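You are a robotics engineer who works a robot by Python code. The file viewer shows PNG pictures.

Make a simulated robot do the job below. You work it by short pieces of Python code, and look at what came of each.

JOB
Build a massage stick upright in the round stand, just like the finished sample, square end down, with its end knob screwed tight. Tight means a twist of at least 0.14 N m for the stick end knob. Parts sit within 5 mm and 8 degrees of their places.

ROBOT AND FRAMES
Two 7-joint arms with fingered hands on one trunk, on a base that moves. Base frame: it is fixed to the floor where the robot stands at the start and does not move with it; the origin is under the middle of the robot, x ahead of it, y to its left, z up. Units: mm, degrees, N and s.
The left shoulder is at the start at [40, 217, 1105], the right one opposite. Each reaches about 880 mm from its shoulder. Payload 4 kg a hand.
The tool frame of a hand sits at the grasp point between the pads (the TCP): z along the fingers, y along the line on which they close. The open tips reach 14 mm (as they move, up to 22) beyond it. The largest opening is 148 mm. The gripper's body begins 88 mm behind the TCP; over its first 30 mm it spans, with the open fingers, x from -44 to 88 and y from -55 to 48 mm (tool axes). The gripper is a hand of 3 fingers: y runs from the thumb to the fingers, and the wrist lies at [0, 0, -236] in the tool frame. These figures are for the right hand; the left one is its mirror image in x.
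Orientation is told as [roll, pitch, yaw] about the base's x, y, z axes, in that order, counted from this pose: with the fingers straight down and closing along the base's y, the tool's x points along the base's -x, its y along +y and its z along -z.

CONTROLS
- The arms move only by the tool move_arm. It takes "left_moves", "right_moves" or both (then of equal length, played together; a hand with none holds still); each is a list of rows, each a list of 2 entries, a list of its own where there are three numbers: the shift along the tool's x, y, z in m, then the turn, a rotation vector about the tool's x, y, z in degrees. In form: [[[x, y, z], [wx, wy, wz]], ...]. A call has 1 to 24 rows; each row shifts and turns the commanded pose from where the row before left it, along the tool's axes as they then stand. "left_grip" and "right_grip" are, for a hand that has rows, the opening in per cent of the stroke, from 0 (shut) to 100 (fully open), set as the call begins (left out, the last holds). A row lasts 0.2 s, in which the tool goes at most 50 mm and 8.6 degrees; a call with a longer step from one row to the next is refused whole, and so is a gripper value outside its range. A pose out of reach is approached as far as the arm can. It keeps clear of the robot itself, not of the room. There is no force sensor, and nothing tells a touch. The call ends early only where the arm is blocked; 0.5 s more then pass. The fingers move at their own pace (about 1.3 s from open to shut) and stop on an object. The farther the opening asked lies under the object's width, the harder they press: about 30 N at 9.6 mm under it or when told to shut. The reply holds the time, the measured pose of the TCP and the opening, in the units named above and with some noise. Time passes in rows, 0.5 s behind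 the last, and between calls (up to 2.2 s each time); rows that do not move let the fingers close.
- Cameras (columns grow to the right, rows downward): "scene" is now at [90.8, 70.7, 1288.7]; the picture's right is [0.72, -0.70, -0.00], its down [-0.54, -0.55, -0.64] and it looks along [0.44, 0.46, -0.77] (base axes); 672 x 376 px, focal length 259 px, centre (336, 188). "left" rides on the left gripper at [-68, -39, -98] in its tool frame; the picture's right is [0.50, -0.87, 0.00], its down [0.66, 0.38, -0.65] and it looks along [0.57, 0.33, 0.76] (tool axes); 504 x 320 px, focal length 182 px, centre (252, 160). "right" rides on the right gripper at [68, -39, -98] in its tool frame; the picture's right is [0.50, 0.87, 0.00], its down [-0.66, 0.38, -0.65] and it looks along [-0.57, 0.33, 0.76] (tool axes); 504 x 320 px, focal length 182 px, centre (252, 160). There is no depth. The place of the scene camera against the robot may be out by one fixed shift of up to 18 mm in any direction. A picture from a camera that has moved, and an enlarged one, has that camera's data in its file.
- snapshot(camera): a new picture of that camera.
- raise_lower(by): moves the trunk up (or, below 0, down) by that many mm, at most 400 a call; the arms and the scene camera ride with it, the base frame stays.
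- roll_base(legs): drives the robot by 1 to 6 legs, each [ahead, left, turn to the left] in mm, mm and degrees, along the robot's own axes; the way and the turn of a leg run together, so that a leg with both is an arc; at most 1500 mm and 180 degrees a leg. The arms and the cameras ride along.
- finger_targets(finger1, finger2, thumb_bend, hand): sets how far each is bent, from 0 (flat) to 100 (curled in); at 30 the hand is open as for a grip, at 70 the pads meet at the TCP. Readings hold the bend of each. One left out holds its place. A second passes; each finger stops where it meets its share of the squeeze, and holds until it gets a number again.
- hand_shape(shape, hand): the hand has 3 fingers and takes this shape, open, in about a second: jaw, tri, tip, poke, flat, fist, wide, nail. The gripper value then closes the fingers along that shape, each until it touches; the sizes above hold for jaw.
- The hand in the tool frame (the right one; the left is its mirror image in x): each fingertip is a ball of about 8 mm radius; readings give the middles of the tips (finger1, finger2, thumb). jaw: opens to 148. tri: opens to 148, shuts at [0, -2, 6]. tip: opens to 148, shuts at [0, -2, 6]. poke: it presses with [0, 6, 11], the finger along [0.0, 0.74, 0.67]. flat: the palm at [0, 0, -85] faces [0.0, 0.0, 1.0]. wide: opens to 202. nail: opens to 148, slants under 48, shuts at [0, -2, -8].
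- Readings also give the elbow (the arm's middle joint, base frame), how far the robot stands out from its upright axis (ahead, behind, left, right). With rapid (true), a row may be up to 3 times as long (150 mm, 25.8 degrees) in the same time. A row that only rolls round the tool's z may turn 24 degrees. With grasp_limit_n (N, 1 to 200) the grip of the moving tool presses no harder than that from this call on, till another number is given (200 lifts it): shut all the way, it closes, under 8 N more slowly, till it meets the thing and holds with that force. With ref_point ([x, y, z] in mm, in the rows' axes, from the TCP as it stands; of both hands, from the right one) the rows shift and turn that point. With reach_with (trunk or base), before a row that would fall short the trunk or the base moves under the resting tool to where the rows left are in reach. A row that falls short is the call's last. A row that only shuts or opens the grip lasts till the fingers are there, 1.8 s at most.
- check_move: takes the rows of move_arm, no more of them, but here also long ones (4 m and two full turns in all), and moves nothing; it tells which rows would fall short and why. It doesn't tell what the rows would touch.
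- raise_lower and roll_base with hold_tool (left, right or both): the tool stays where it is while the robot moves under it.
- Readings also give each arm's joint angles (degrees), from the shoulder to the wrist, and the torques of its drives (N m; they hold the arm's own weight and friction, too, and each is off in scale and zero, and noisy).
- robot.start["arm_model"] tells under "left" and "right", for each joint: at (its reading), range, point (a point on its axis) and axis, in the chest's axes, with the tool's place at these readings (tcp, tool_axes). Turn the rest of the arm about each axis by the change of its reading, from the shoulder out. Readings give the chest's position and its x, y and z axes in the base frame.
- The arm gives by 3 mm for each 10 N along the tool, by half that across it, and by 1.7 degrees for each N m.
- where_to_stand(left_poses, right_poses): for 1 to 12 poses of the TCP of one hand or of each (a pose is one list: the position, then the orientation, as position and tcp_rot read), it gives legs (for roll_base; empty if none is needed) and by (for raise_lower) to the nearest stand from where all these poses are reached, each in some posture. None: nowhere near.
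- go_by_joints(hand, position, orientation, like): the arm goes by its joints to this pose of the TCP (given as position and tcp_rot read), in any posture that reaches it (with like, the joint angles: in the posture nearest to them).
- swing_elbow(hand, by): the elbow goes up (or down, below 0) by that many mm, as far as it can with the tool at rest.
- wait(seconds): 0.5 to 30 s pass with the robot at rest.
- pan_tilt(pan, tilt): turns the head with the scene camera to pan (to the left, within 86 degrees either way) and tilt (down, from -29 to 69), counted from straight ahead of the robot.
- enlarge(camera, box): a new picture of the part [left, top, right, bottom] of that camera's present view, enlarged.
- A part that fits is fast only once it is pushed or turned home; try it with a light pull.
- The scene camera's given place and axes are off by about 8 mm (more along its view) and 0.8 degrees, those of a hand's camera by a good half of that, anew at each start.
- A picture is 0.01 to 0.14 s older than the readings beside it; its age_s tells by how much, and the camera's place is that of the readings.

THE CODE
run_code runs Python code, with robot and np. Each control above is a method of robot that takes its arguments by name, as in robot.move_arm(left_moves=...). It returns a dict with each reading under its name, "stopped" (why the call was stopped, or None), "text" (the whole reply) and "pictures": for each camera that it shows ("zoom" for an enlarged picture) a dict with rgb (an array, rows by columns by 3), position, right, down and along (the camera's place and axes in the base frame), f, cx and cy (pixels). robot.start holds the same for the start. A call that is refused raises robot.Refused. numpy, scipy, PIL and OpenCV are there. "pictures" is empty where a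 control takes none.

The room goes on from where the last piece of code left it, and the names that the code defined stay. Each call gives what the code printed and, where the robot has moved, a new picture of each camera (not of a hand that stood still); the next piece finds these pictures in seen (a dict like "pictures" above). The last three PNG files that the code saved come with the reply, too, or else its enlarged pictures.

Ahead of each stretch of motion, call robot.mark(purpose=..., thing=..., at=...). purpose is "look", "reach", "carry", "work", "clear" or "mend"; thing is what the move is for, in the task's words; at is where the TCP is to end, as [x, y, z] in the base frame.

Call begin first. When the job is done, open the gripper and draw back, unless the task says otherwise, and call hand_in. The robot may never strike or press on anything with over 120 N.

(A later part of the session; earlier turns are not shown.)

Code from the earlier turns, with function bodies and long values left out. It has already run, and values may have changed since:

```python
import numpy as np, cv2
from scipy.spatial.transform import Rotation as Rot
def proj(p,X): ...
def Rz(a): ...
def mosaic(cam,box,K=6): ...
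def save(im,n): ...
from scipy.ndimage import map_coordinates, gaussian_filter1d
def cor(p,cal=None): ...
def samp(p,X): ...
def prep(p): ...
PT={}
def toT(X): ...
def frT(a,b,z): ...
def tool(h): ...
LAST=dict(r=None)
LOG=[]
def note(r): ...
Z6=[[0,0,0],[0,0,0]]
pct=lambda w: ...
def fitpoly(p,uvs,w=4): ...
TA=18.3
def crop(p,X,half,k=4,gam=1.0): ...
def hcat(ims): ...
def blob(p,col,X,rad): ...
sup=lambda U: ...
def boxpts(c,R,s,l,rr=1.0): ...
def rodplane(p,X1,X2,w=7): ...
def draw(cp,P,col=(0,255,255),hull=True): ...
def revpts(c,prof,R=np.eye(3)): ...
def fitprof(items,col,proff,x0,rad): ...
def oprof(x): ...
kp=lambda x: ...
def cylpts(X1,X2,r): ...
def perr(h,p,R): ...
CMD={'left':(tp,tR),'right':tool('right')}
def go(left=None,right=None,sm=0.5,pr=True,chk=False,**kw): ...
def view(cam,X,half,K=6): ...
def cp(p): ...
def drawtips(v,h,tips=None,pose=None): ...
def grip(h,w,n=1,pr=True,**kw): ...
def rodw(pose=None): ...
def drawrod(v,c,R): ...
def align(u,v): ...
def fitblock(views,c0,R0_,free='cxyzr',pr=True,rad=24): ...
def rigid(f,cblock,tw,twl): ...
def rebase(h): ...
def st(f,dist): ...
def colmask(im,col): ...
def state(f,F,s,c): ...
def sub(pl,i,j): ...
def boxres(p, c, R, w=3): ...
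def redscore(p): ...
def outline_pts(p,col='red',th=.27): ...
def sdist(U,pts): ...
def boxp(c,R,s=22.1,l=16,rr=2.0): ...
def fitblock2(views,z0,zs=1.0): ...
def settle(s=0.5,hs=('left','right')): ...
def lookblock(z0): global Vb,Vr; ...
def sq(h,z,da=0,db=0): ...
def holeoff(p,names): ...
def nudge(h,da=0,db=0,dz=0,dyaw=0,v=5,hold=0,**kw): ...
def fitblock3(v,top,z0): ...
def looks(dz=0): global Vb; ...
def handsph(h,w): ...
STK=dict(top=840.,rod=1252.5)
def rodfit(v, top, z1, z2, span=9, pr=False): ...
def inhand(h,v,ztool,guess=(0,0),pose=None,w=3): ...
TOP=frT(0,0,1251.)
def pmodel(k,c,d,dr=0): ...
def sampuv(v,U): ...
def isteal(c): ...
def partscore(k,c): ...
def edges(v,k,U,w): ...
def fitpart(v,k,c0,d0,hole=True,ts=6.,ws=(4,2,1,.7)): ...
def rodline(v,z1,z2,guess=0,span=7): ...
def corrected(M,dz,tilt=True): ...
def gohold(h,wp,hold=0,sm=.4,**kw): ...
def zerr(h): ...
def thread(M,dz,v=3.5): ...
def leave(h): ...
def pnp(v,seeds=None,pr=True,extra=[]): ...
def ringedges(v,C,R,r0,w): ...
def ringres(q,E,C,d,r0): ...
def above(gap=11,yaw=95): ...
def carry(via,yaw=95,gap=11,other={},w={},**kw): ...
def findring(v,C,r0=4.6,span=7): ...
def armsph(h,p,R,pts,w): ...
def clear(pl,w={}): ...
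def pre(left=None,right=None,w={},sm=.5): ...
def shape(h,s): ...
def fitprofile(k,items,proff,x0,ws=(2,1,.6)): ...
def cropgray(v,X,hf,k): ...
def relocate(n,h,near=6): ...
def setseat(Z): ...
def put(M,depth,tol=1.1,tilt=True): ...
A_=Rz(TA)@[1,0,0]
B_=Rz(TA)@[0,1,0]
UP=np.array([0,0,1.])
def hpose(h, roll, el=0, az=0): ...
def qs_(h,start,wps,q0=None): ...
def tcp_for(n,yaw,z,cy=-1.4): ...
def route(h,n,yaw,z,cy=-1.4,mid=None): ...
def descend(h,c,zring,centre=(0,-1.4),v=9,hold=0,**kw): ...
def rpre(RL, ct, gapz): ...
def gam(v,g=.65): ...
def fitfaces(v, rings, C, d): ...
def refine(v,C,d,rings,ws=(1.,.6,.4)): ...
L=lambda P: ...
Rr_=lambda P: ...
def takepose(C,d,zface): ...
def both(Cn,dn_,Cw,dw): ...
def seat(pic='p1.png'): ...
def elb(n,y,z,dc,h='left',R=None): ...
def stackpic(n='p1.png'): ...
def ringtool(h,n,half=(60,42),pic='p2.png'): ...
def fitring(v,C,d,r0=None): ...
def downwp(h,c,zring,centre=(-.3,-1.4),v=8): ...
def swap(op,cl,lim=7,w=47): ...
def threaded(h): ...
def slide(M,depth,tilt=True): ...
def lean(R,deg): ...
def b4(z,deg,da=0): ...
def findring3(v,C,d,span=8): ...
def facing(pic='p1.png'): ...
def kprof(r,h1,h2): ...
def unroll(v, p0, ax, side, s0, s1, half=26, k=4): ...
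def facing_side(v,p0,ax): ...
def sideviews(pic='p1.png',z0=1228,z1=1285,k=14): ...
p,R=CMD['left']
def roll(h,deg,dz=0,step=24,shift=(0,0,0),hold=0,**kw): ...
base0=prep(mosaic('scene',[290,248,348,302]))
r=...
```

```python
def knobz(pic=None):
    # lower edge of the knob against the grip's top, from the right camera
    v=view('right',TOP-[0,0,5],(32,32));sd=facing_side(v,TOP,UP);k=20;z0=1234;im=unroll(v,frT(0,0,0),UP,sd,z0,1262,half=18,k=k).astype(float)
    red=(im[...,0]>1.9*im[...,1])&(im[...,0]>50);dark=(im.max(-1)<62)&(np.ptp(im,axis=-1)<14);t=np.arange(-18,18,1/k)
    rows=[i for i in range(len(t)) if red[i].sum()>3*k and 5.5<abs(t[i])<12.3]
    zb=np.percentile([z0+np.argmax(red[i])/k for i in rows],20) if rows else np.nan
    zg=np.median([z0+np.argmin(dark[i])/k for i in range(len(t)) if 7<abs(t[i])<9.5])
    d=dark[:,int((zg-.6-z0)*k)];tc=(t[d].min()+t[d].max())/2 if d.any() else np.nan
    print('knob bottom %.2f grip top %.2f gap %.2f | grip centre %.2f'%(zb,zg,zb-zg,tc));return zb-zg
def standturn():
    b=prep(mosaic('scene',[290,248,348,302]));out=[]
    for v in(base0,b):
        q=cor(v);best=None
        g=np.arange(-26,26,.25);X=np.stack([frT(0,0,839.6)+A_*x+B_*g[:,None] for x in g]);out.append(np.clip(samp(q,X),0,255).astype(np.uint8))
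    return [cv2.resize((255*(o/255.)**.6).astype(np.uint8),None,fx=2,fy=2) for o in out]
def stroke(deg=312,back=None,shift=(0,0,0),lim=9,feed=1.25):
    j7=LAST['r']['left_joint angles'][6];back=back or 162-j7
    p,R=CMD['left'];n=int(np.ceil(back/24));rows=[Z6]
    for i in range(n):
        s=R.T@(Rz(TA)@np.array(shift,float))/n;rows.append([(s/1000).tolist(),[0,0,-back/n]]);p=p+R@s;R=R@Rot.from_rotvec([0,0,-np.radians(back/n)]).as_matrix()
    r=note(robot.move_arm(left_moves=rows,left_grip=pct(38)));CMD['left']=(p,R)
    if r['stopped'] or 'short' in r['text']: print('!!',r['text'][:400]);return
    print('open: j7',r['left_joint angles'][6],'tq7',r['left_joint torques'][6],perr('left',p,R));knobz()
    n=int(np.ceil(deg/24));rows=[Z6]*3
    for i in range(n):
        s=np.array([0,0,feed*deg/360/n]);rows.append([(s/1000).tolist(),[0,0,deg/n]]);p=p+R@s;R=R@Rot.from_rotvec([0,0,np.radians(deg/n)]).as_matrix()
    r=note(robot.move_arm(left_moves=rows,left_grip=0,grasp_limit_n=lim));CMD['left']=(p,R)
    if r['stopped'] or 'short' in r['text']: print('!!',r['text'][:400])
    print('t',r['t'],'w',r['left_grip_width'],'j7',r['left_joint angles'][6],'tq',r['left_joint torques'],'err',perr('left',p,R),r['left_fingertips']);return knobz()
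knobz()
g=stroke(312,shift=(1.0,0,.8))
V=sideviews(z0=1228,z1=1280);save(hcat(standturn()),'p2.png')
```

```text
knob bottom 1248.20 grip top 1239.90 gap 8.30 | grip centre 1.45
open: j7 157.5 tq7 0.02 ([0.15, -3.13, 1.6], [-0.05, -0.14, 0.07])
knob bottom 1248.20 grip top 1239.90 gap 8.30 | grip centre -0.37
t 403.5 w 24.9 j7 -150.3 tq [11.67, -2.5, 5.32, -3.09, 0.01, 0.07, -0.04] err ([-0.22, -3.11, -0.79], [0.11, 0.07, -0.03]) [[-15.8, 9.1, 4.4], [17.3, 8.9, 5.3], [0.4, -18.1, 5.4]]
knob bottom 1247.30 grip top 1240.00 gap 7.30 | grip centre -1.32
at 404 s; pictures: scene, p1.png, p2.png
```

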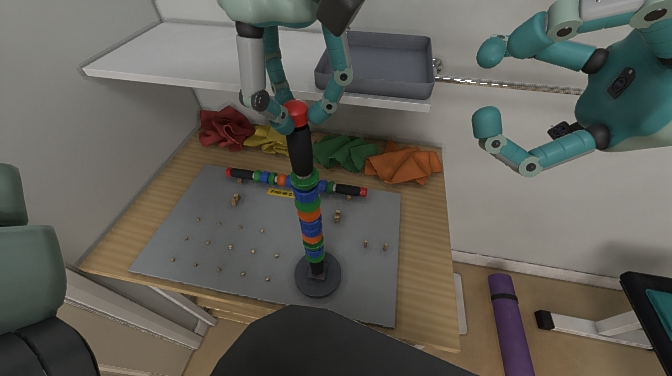

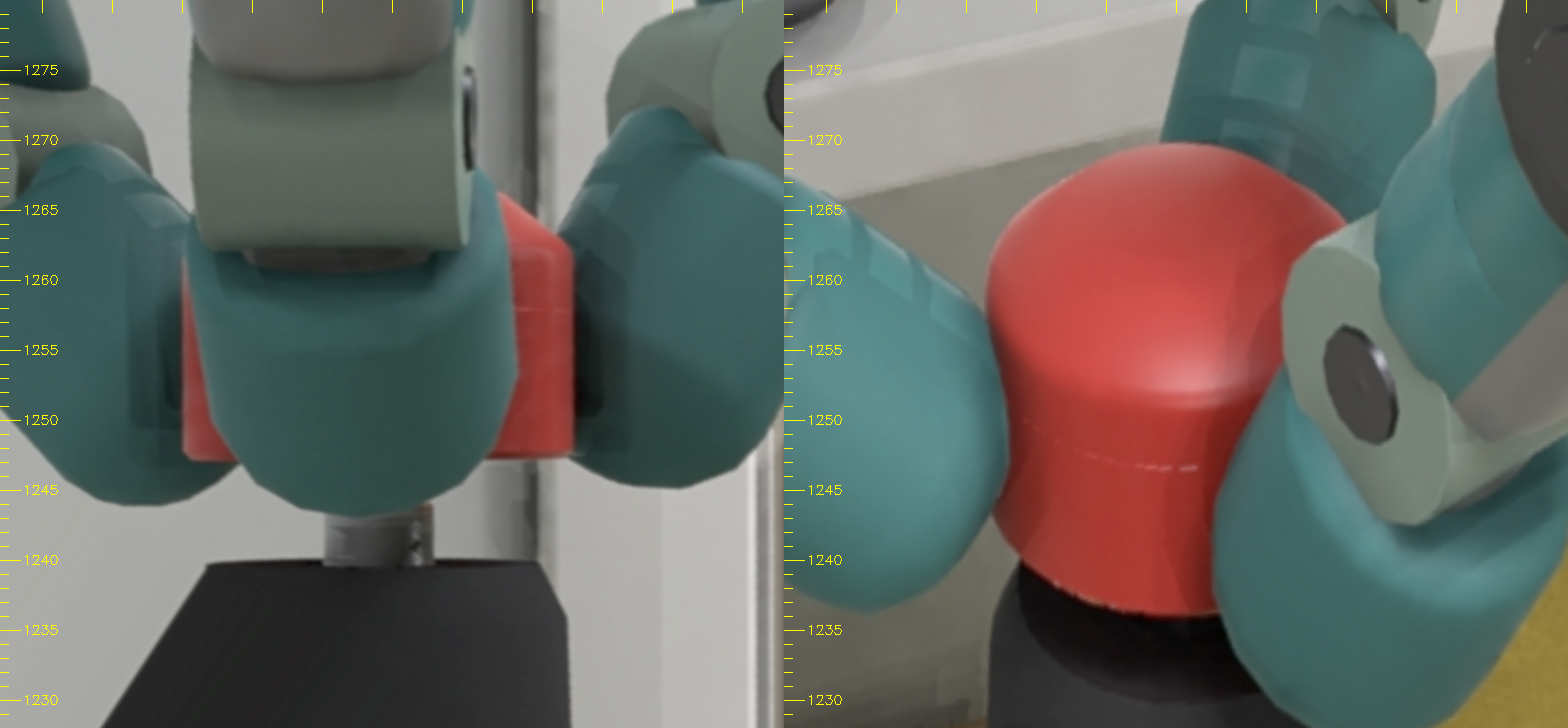

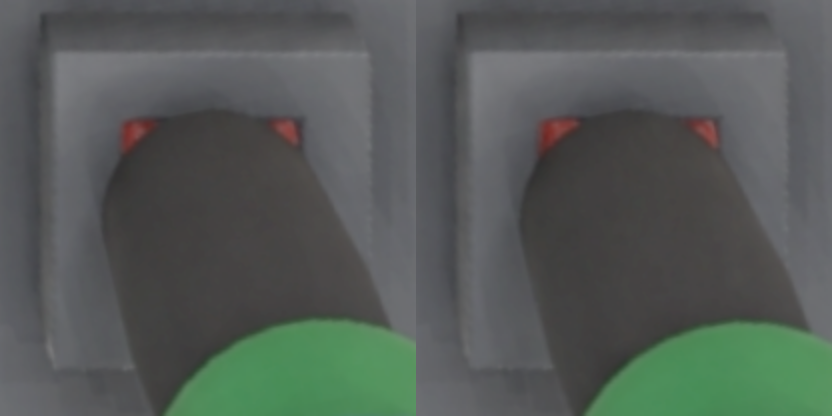

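```python
g0=7.3
g=stroke(312,back=312,shift=(-.3,0,2.0))
if .8<g0-g<1.4:
    g0=g;g=stroke(312,back=312)
V=sideviews(z0=1228,z1=1280);save(hcat(standturn()),'p2.png')
```

```text
open: j7 157.7 tq7 0.06 ([0.83, -2.58, 1.19], [0.06, -0.16, 0.34])
knob bottom 1247.20 grip top 1239.90 gap 7.30 | grip centre -0.27
t 412.6 w 25.5 j7 -150.3 tq [13.33, -2.64, 5.96, -3.86, 0.08, 0.09, -0.09] err ([0.12, -4.34, 0.58], [0.28, 0.14, 0.11]) [[-17.2, 9.8, 5.1], [16.4, 9.4, 5.4], [-0.4, -18.7, 4.7]]
knob bottom 1246.05 grip top 1240.00 gap 6.05 | grip centre 0.30
open: j7 158.3 tq7 0.01 ([1.73, -4.72, -0.02], [0.04, -0.01, 0.16])
knob bottom 1246.10 grip top 1239.95 gap 6.15 | grip centre -0.42
t 422.2 w 24.3 j7 -150.1 tq [12.69, -2.52, 5.89, -3.42, -0.07, -0.09, -0.01] err ([0.3, -4.97, 0.29], [0.01, -0.12, 0.19]) [[-17.6, 10.1, 4.7], [16.8, 9.8, 5.8], [-0.2, -18.6, 4.9]]
knob bottom 1245.00 grip top 1240.00 gap 5.00 | grip centre -0.97
at 422 s; pictures: scene, p1.png, p2.png
```

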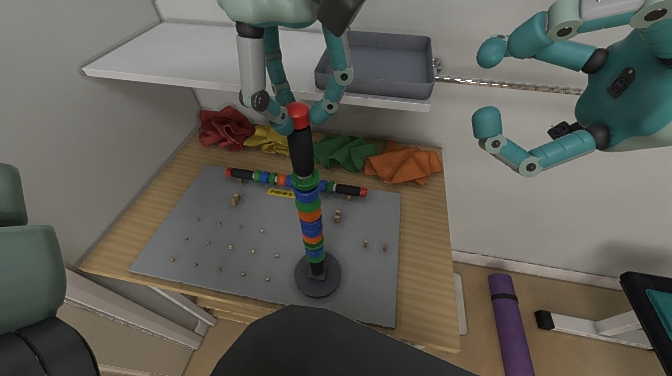

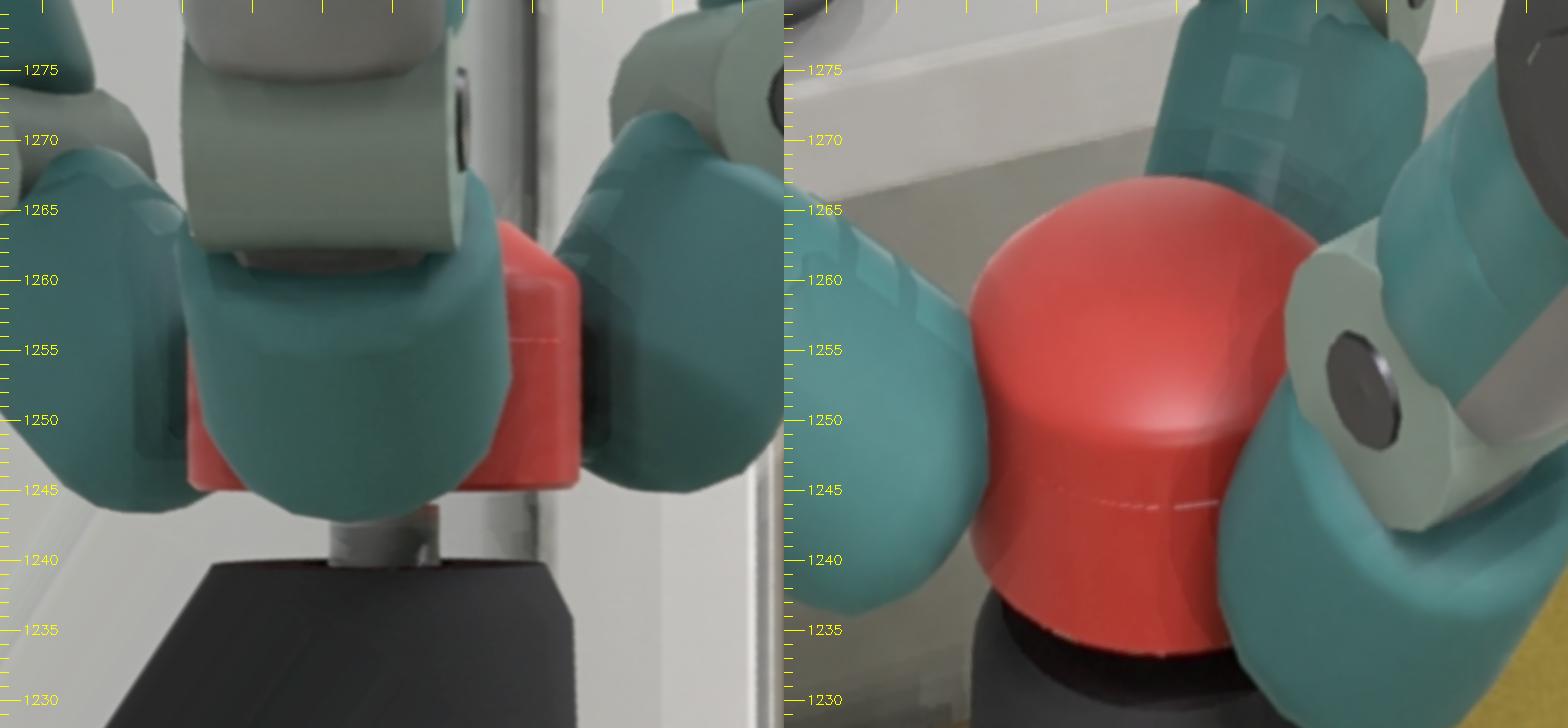

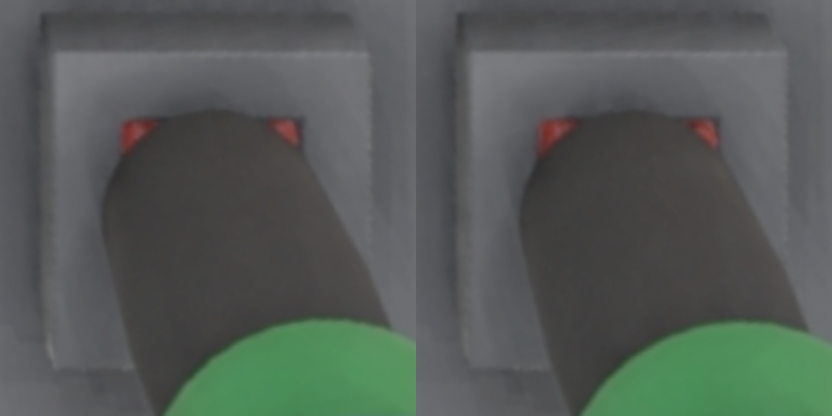

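```python
def standang():
    o=[]
    for im in standturn():
        g=gaussian_filter1d(im.astype(float).mean(-1),1.5,axis=0,order=1);xs=np.arange(90,320);ys=[]
        for x in xs:
            c=g[30:85,x-2:x+3].mean(1);ys.append(30+c.argmax())
        k,b=np.polyfit(xs,ys,1);o.append((np.degrees(np.arctan(k)),(k*205+b)/8))
    return o[1][0]-o[0][0],o[1][1]-o[0][1]
def rewind(back=312,shift=(0,0,0)):
    p,R=CMD['left'];n=int(np.ceil(back/24));rows=[Z6]
    for i in range(n):
        s=R.T@(Rz(TA)@np.array(shift,float))/n;rows.append([(s/1000).tolist(),[0,0,-back/n]]);p=p+R@s;R=R@Rot.from_rotvec([0,0,-np.radians(back/n)]).as_matrix()
    r=note(robot.move_arm(left_moves=rows,left_grip=pct(38)));CMD['left']=(p,R)
    print('open: j7',r['left_joint angles'][6],'tq7',r['left_joint torques'][6],r['stopped']);return knobz()
def turn(deg,close=False,lim=9,step=20,feed=1.25):
    p,R=CMD['left'];n=int(np.ceil(deg/step));rows=[Z6]*3 if close else []
    for i in range(n):
        s=np.array([0,0,feed*deg/360/n]);rows.append([(s/1000).tolist(),[0,0,deg/n]]);p=p+R@s;R=R@Rot.from_rotvec([0,0,np.radians(deg/n)]).as_matrix()
    r=note(robot.move_arm(left_moves=rows,**(dict(left_grip=0,grasp_limit_n=lim) if close else {})));CMD['left']=(p,R)
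    sa=standang();print('t',r['t'],r['stopped'],'w',r['left_grip_width'],'j7',r['left_joint angles'][6],'tq7',r['left_joint torques'][6],'err',perr('left',p,R),r['left_fingertips'],'stand %.2f deg %.2f mm'%sa)
    return r['left_joint torques'][6],knobz(),sa[0]
p,R=tool('left');ref=view('left',p+R@[0,0,3],(60,42))
g=rewind()
for i in range(4):
    tq,g2,sa=turn(78,close=i==0)
    if tq<-.17 or abs(sa)>1 or g-g2<.08: break
    g=g2
p,R=tool('left');now=view('left',p+R@[0,0,3],(60,42));save(hcat([ref,now]),'p1.png');save(hcat(standturn()),'p2.png')
```

```text
open: j7 158.9 tq7 0.06 None
knob bottom 1244.95 grip top 1240.00 gap 4.95 | grip centre -0.35
t 429.4 None w 23.1 j7 82.7 tq7 -0.01 err ([1.42, -3.49, 0.08], [0.24, 0.18, 0.2]) [[-16.2, 8.8, 5.8], [17.1, 9.9, 5.5], [-0.5, -18.9, 5.8]] stand 0.08 deg -0.02 mm
knob bottom 1244.65 grip top 1239.95 gap 4.70 | grip centre -0.52
t 430.8 None w 23.1 j7 5.8 tq7 -0.08 err ([1.48, -3.52, -0.26], [-0.2, 0.28, 0.25]) [[-16.2, 8.8, 5.8], [17.1, 9.9, 5.5], [-0.5, -18.9, 5.8]] stand -0.08 deg 0.03 mm
knob bottom 1244.30 grip top 1239.95 gap 4.35 | grip centre 0.88
t 433.1 None w 23.1 j7 -72.2 tq7 -0.01 err ([1.63, -3.0, 1.11], [0.04, 0.01, 0.17]) [[-16.2, 8.8, 5.8], [17.1, 9.9, 5.5], [-0.5, -18.9, 5.8]] stand -0.08 deg -0.05 mm
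knob bottom 1245.45 grip top 1241.20 gap 4.25 | grip centre 0.45
t 434.5 None w 22.4 j7 -149.7 tq7 -0.23 err ([0.1, -3.69, 1.27], [0.22, 0.17, 0.45]) [[-15.3, 12.7, 6.0], [17.4, 5.0, 5.1], [-0.5, -18.9, 5.8]] stand -0.01 deg -0.08 mm
knob bottom 1245.00 grip top 1241.05 gap 3.95 | grip centre 0.20
at 435 s; pictures: scene, p1.png, p2.png
```

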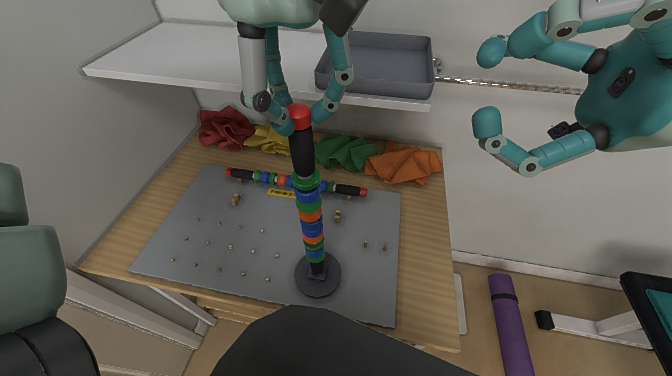

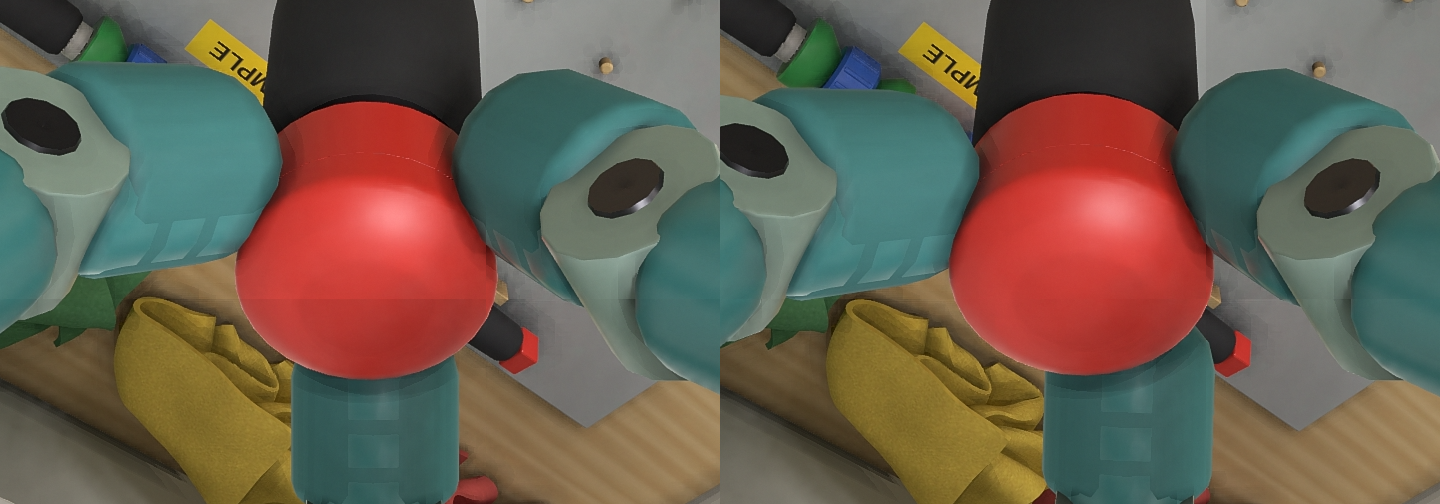

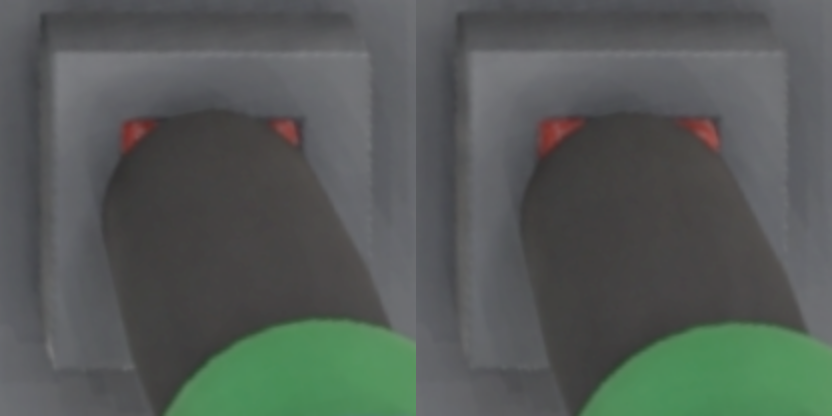

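```python
def tq(n=5):
    T=[];J=[];Y=[]
    for i in range(n):
        r=note(robot.wait(seconds=.5));T.append(r['left_joint torques'][6]);J.append(r['left_joint angles'][6]);Y.append(perr('left',*CMD['left'])[1][2])
    print('tq7',T,'mean %.3f'%np.mean(T),'j7',J,'yaw err',Y,r['left_fingertips'],r['left_grip_width']);return np.mean(T)
tq()
free=[(r['t'],r['left_joint torques'][6]) for r in LOG if 'left_joint torques' in r and 225<r['t']<433.5 and abs(r['left_tcp_rot'][0])<5 and abs(r['left_tcp_rot'][1])<5]
a=np.array([x[1] for x in free]);print('unloaded j7 torque: mean %.3f sd %.3f n %d'%(a.mean(),a.std(),len(a)))
knobz();V=sideviews(z0=1228,z1=1280)
```

```text
tq7 [-0.19, -0.21, -0.18, -0.15, -0.11] mean -0.168 j7 [-149.6, -149.6, -149.6, -149.7, -149.7] yaw err [0.6, 0.54, 0.5, 0.47, 0.42] [[-15.4, 9.1, 6.0], [13.8, 9.1, 4.7], [-0.2, -21.3, 6.7]] 23.3
unloaded j7 torque: mean 0.002 sd 0.039 n 70
knob bottom 1244.90 grip top 1241.00 gap 3.90 | grip centre 2.63
at 437 s; pictures: scene, p1.png
```

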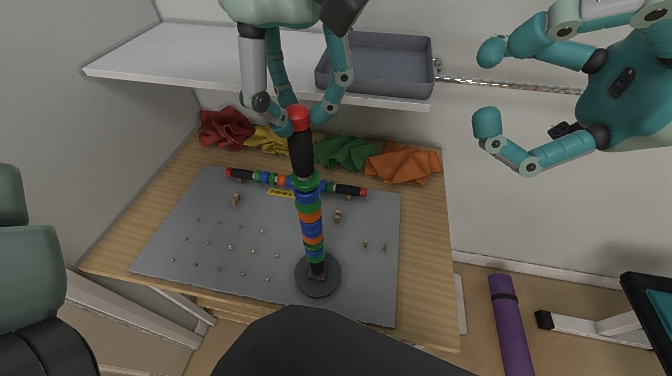

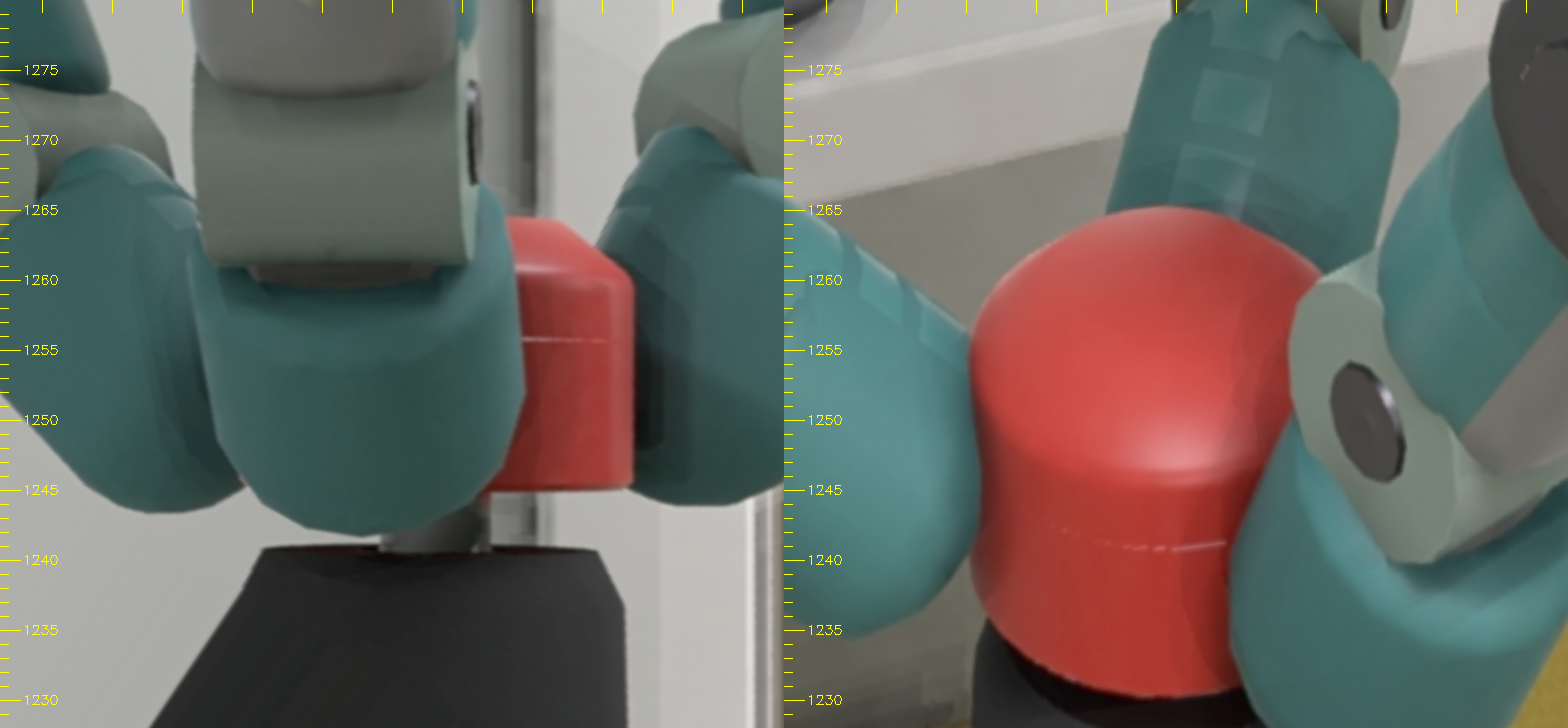

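```python
robot.mark(purpose='work',thing='tighten the end knob',at=CMD['left'][0].tolist())
g=rewind(72,shift=(0,0,-.8))
r=grip('left',0,4,grasp_limit_n=17)
p,R=tool('left');ref=view('left',p+R@[0,0,3],(60,42));knobz()
for i in range(4):
    t7,g2,sa=turn(18 if i==0 else 12,step=6,feed=1.25)
    if t7<-.30 or abs(sa)>1: break
p,R=tool('left');now=view('left',p+R@[0,0,3],(60,42));save(hcat([ref,now]),'p1.png');save(hcat(standturn()),'p2.png')
```

```text
open: j7 -78.0 tq7 0.01 None
knob bottom 1243.85 grip top 1239.90 gap 3.95 | grip centre -0.40
t 440.9 stopped None chest z 1233.0
  left T [  -1.2   -0.5 1255.9] rot [0.0, 0.0, -17.3] w 23.9 q [128.  40. -85. 117. -95. 127. -78.] elbowT [ -13.5  269.5 1416.7]
     tips [[-15.9, 8.8, 4.3], [16.9, 9.7, 4.7], [-0.2, -17.4, 4.4]] tq [13.25, -2.2, 6.0, -4.1, -0.07, 0.01, -0.06]
   err ([0.43, -5.57, -0.9], [0.19, 0.05, 0.27]) bend [65.0, 64.0, 64.0]
knob bottom 1243.95 grip top 1240.00 gap 3.95 | grip centre -0.12
t 442.1 None w 24.2 j7 -95.3 tq7 -0.17 err ([0.72, -4.93, -0.63], [0.13, -0.03, 0.6]) [[-11.9, 11.9, 4.9], [19.1, 6.9, 5.0], [-0.2, -17.4, 4.4]] stand 0.10 deg -0.02 mm
knob bottom 1244.10 grip top 1240.20 gap 3.90 | grip centre -0.92
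t 443.2 None w 24.1 j7 -107.0 tq7 -0.3 err ([1.58, -4.18, -0.49], [0.22, 0.25, 1.01]) [[-14.6, 11.6, 5.2], [18.1, 6.0, 4.5], [-0.2, -17.4, 4.4]] stand 0.13 deg -0.01 mm
knob bottom 1244.15 grip top 1240.20 gap 3.95 | grip centre -0.87
t 444.1 None w 23.3 j7 -119.3 tq7 -0.23 err ([0.46, -2.98, 0.47], [0.04, 0.16, 0.47]) [[-18.6, 7.8, 5.0], [13.8, 9.7, 4.1], [-0.2, -17.4, 4.4]] stand 13.30 deg 0.46 mm
knob bottom 1244.10 grip top 1240.15 gap 3.95 | grip centre -0.82
at 444 s; pictures: scene, left, p1.png, p2.png
```

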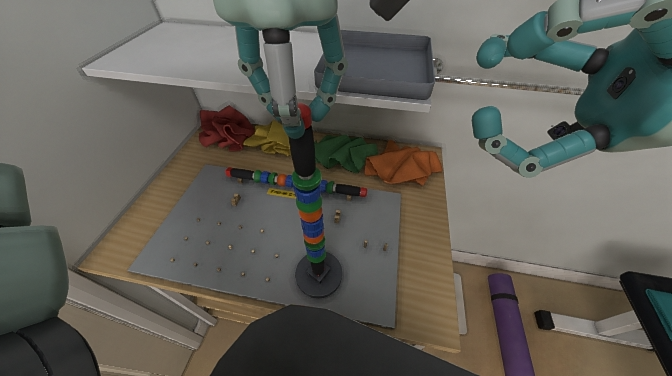

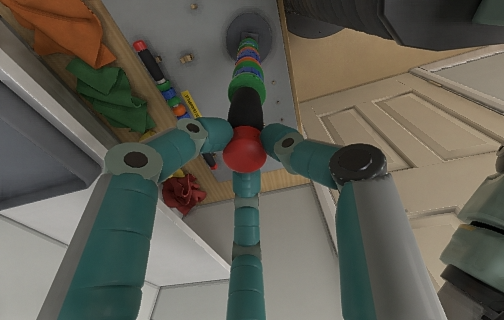

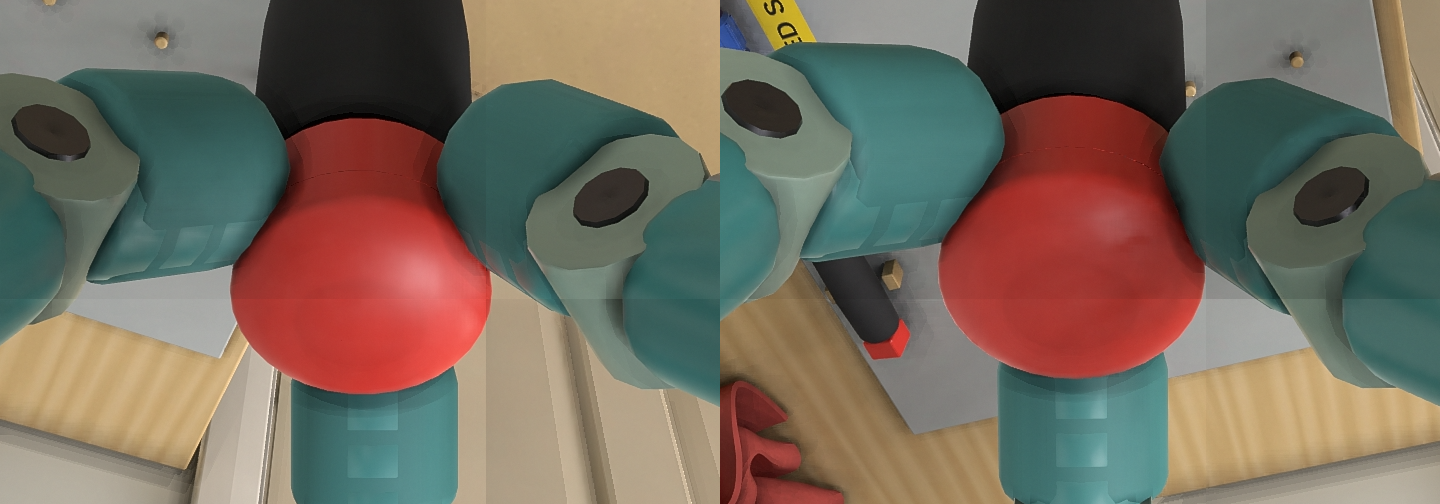

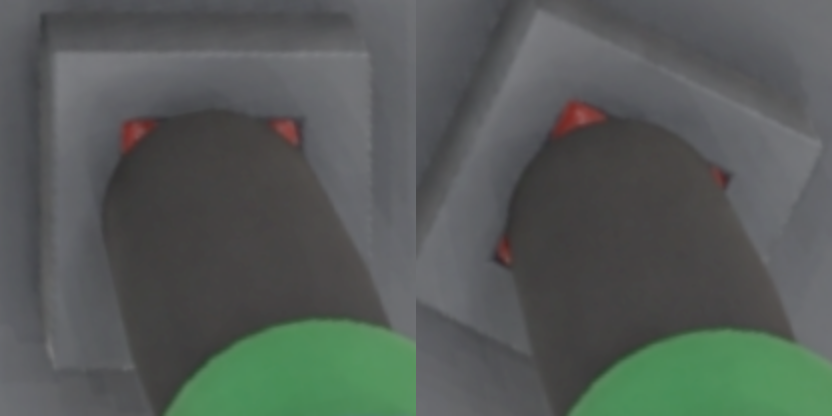

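```python
def standfit(pic='p1.png'):
    b=prep(mosaic('scene',[285,243,353,305]));out=[]
    for v in(base0,b):
        q=cor(v);g=np.arange(-66,66,.2);X=np.stack([frT(0,0,0)+A_*x+B_*g[:,None] for x in g])
        def im(z): return (255*(np.clip(samp(q,X+[0,0,z]),0,255)/255.)**.6).astype(np.uint8)
        o=im(839.6).copy();G=cv2.GaussianBlur(o.astype(np.float32).mean(-1),(0,0),1.6);gx=cv2.Sobel(G,cv2.CV_32F,1,0);gy=cv2.Sobel(G,cv2.CV_32F,0,1);best=(0,)
        for an in np.arange(-5,45,.25):
            n=np.array([-np.cos(np.radians(an)),np.sin(np.radians(an))]);t=np.array([n[1],-n[0]]);s=np.arange(-15,15,.3)
            for d in np.arange(15,25,.2):
                P=(n*d+s[:,None]*t+66)/.2;sc=-(map_coordinates(gy,P.T,order=1)*n[0]+map_coordinates(gx,P.T,order=1)*n[1]).mean()
                if sc>best[0]: best=(sc,an,d,P)
        print('near edge of the boss: turned %.2f deg, %.1f mm from the axis'%best[1:3]);cv2.line(o,tuple(int(x) for x in best[3][0][::-1]),tuple(int(x) for x in best[3][-1][::-1]),(0,255,255),1)
        for k in('sock1','sock2','sock3','sock4'): a=toT(PT[k]);cv2.circle(o,(int((a[1]+66)/.2),int((a[0]+66)/.2)),3,(255,255,0),-1)
        out.append(o)
    save(hcat(out),pic)
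standfit();stackpic('p2.png')
s0=robot.start['pictures']['scene'];s0['cam']='scene';c_=crop(s0,frT(0,0,830),30,k=10,gam=.6)
for k in('sock1','sock2','sock3','sock4'): cv2.circle(c_['rgb'],tuple(int(x) for x in proj(cor(c_),PT[k])),3,(255,255,0),-1)
save(c_,'p3.png')
```

```text
near edge of the boss: turned 0.00 deg, 19.8 mm from the axis
near edge of the boss: turned 25.50 deg, 18.2 mm from the axis
at 444 s; pictures: p1.png, p2.png, p3.png
```

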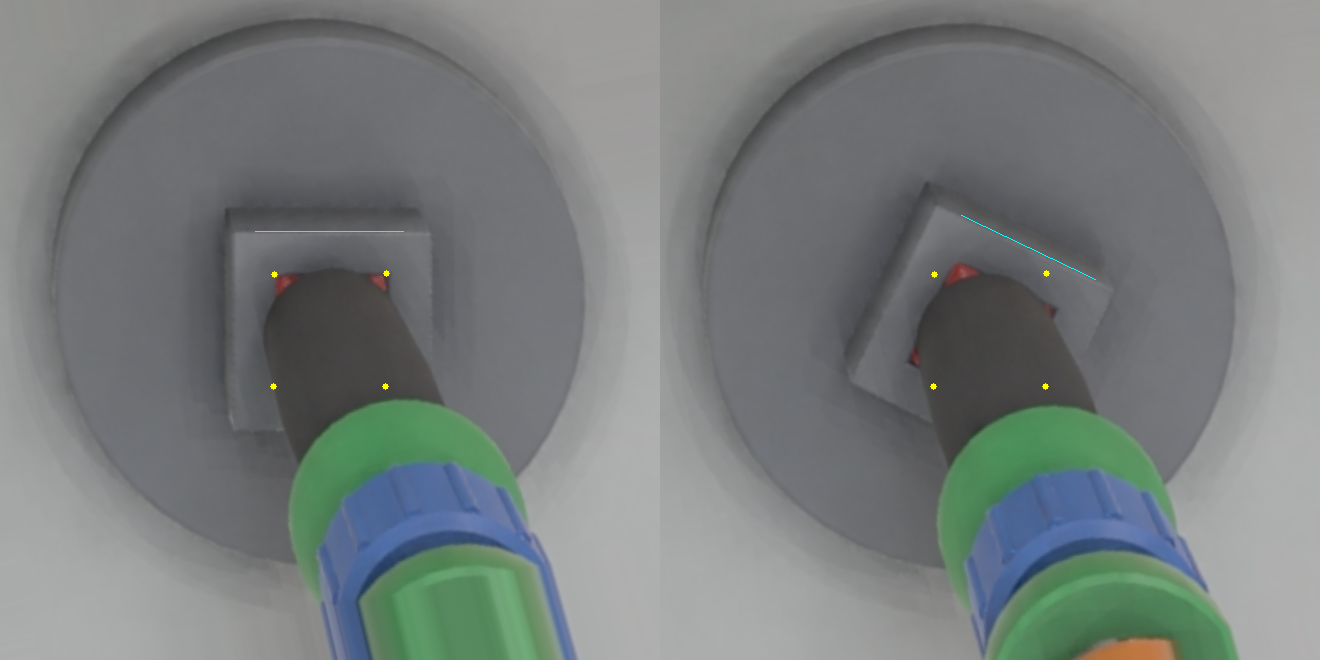

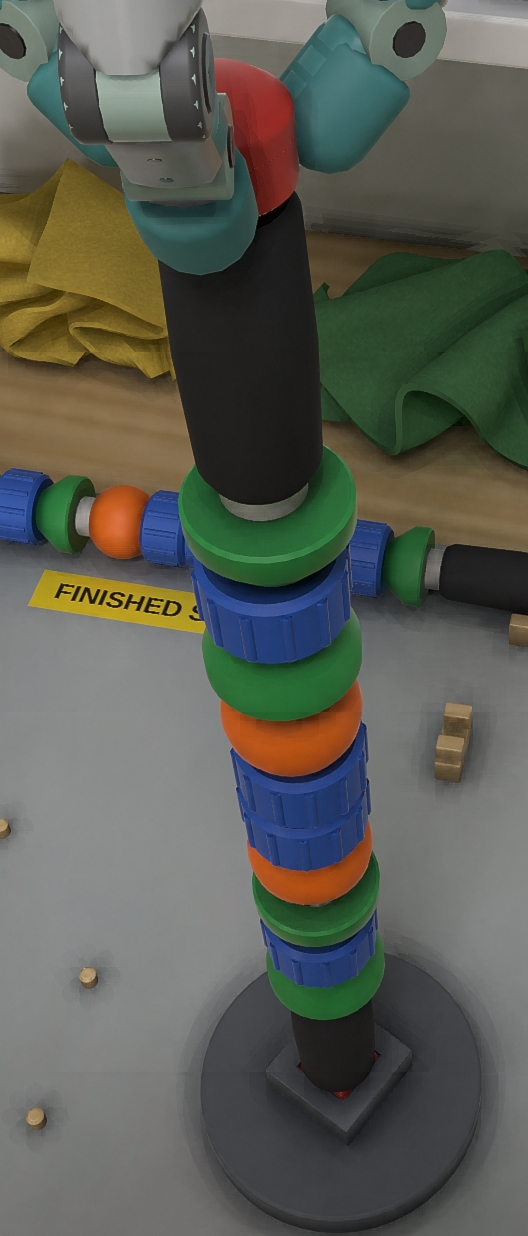

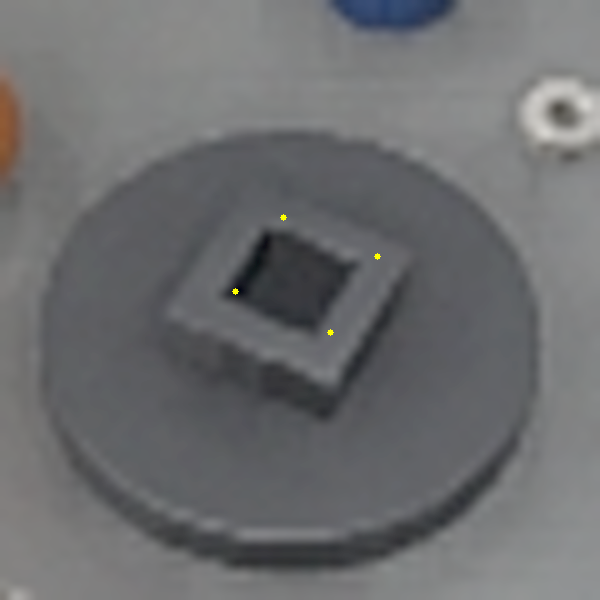

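```python
STK['top']=1264;STK['rod']=1264
p,R=CMD['left'];wL=[(p+[0,0,45],R,18),(frT(0,70,1320),Rz(12)@R),(frT(0,190,1310),Rz(45)@R)]
if pre(wL,None,w={'left':80}):
    robot.mark(purpose='clear',thing='end knob',at=wL[-1][0].tolist())
    grip('left',80,2,pr=False,grasp_limit_n=200)
    r=go(left=wL)
    standfit('p1.png');STK['top']=1255;stackpic('p2.png');knobz();V=sideviews('p3.png',z0=1225,z1=1275)
```

```text
left 11 rows; clearance {'rod': (14, 0, 4), 'shelf': (203, 0, 4), 'wall': (106, 10, 21)} limit j6 9 end q [ 156.   62. -112.  108. -115.  155. -128.]
arm to arm 65 at row 0
t 449.6 stopped None chest z 1233.2
  left T [   0.   186.4 1310.3] rot [0.1, 0.0, -14.4] w 79.7 q [ 156.   62. -111.  109. -114.  155. -126.] elbowT [-135.   390.4 1408. ]
     tips [[-41.8, 24.3, 6.6], [41.0, 24.2, 5.7], [0.2, -47.7, 6.2]] tq [6.88, -10.51, 4.95, -3.05, 0.1, -0.02, 0.05]
   left err ([0.03, -4.38, -0.51], [0.07, -0.15, 0.28])
near edge of the boss: turned 0.00 deg, 19.8 mm from the axis
near edge of the boss: turned 26.00 deg, 18.2 mm from the axis
knob bottom 1243.80 grip top 1239.85 gap 3.95 | grip centre -0.85
at 450 s; pictures: scene, right, left, p1.png, p2.png, p3.png
```

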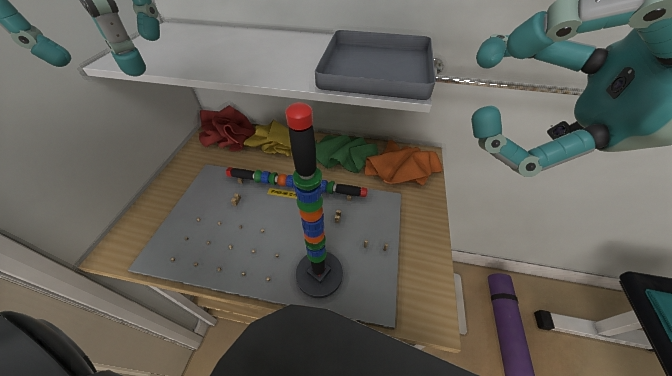

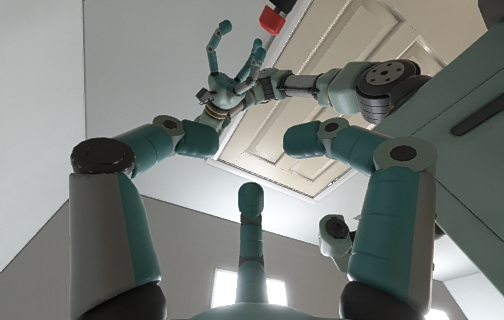

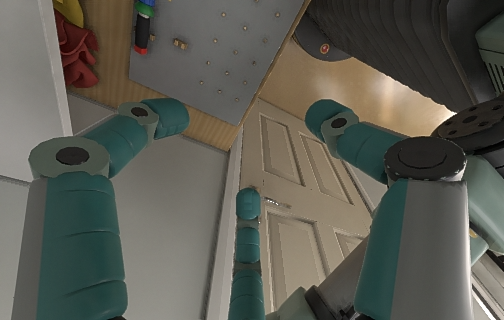

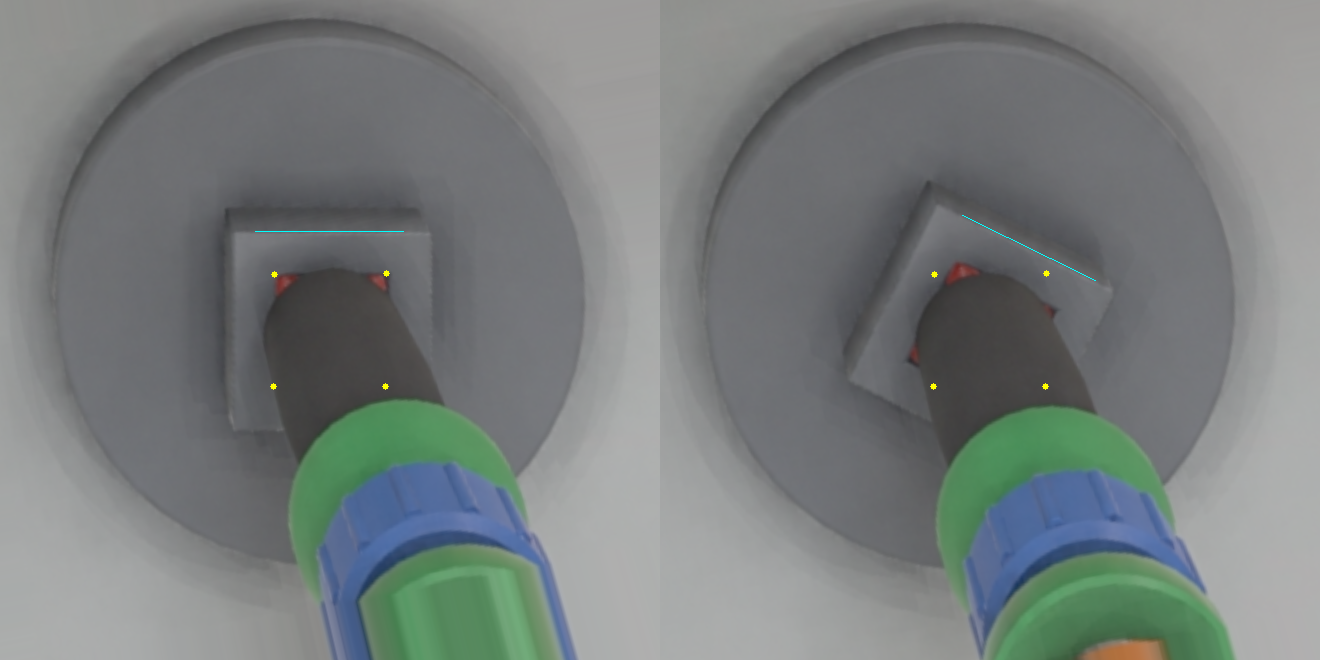

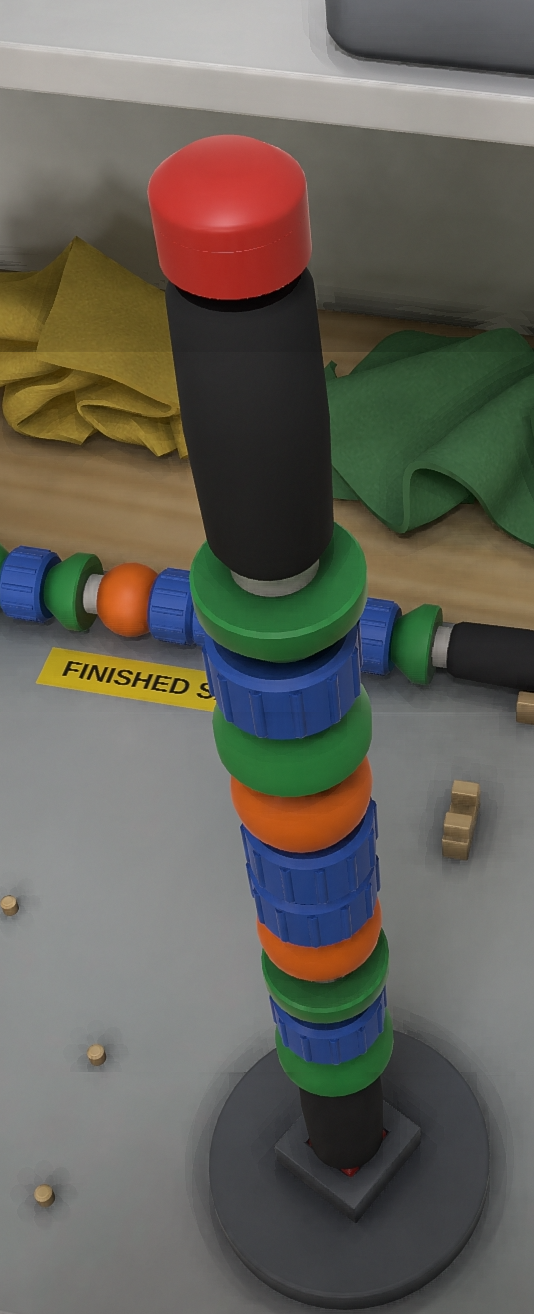

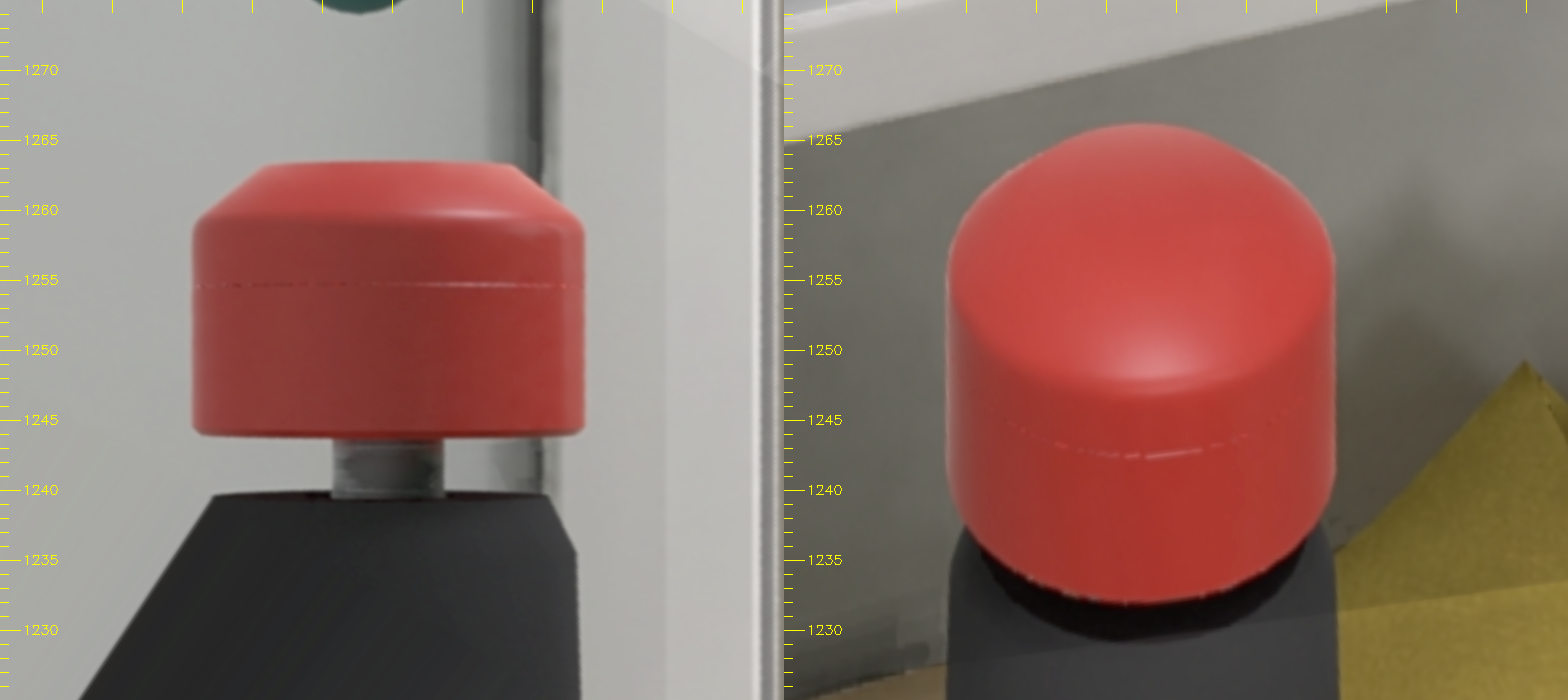

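```python
s0=dict(robot.start['pictures']['scene']);s0['cam']='scene';s0=prep(s0)
s1=prep(mosaic('scene',[70,20,470,345],K=3))
ga,gb=np.arange(470,-110,-.8),np.arange(520,-260,-.8)
X=np.stack([frT(0,0,830)+A_*x+B_*gb[:,None] for x in ga])
save(hcat([(255*(np.clip(samp(cor(v),X),0,255)/255.)**.75).astype(np.uint8) for v in(s0,s1)]),'p1.png')
```

```text
at 450 s; pictures: p1.png
```

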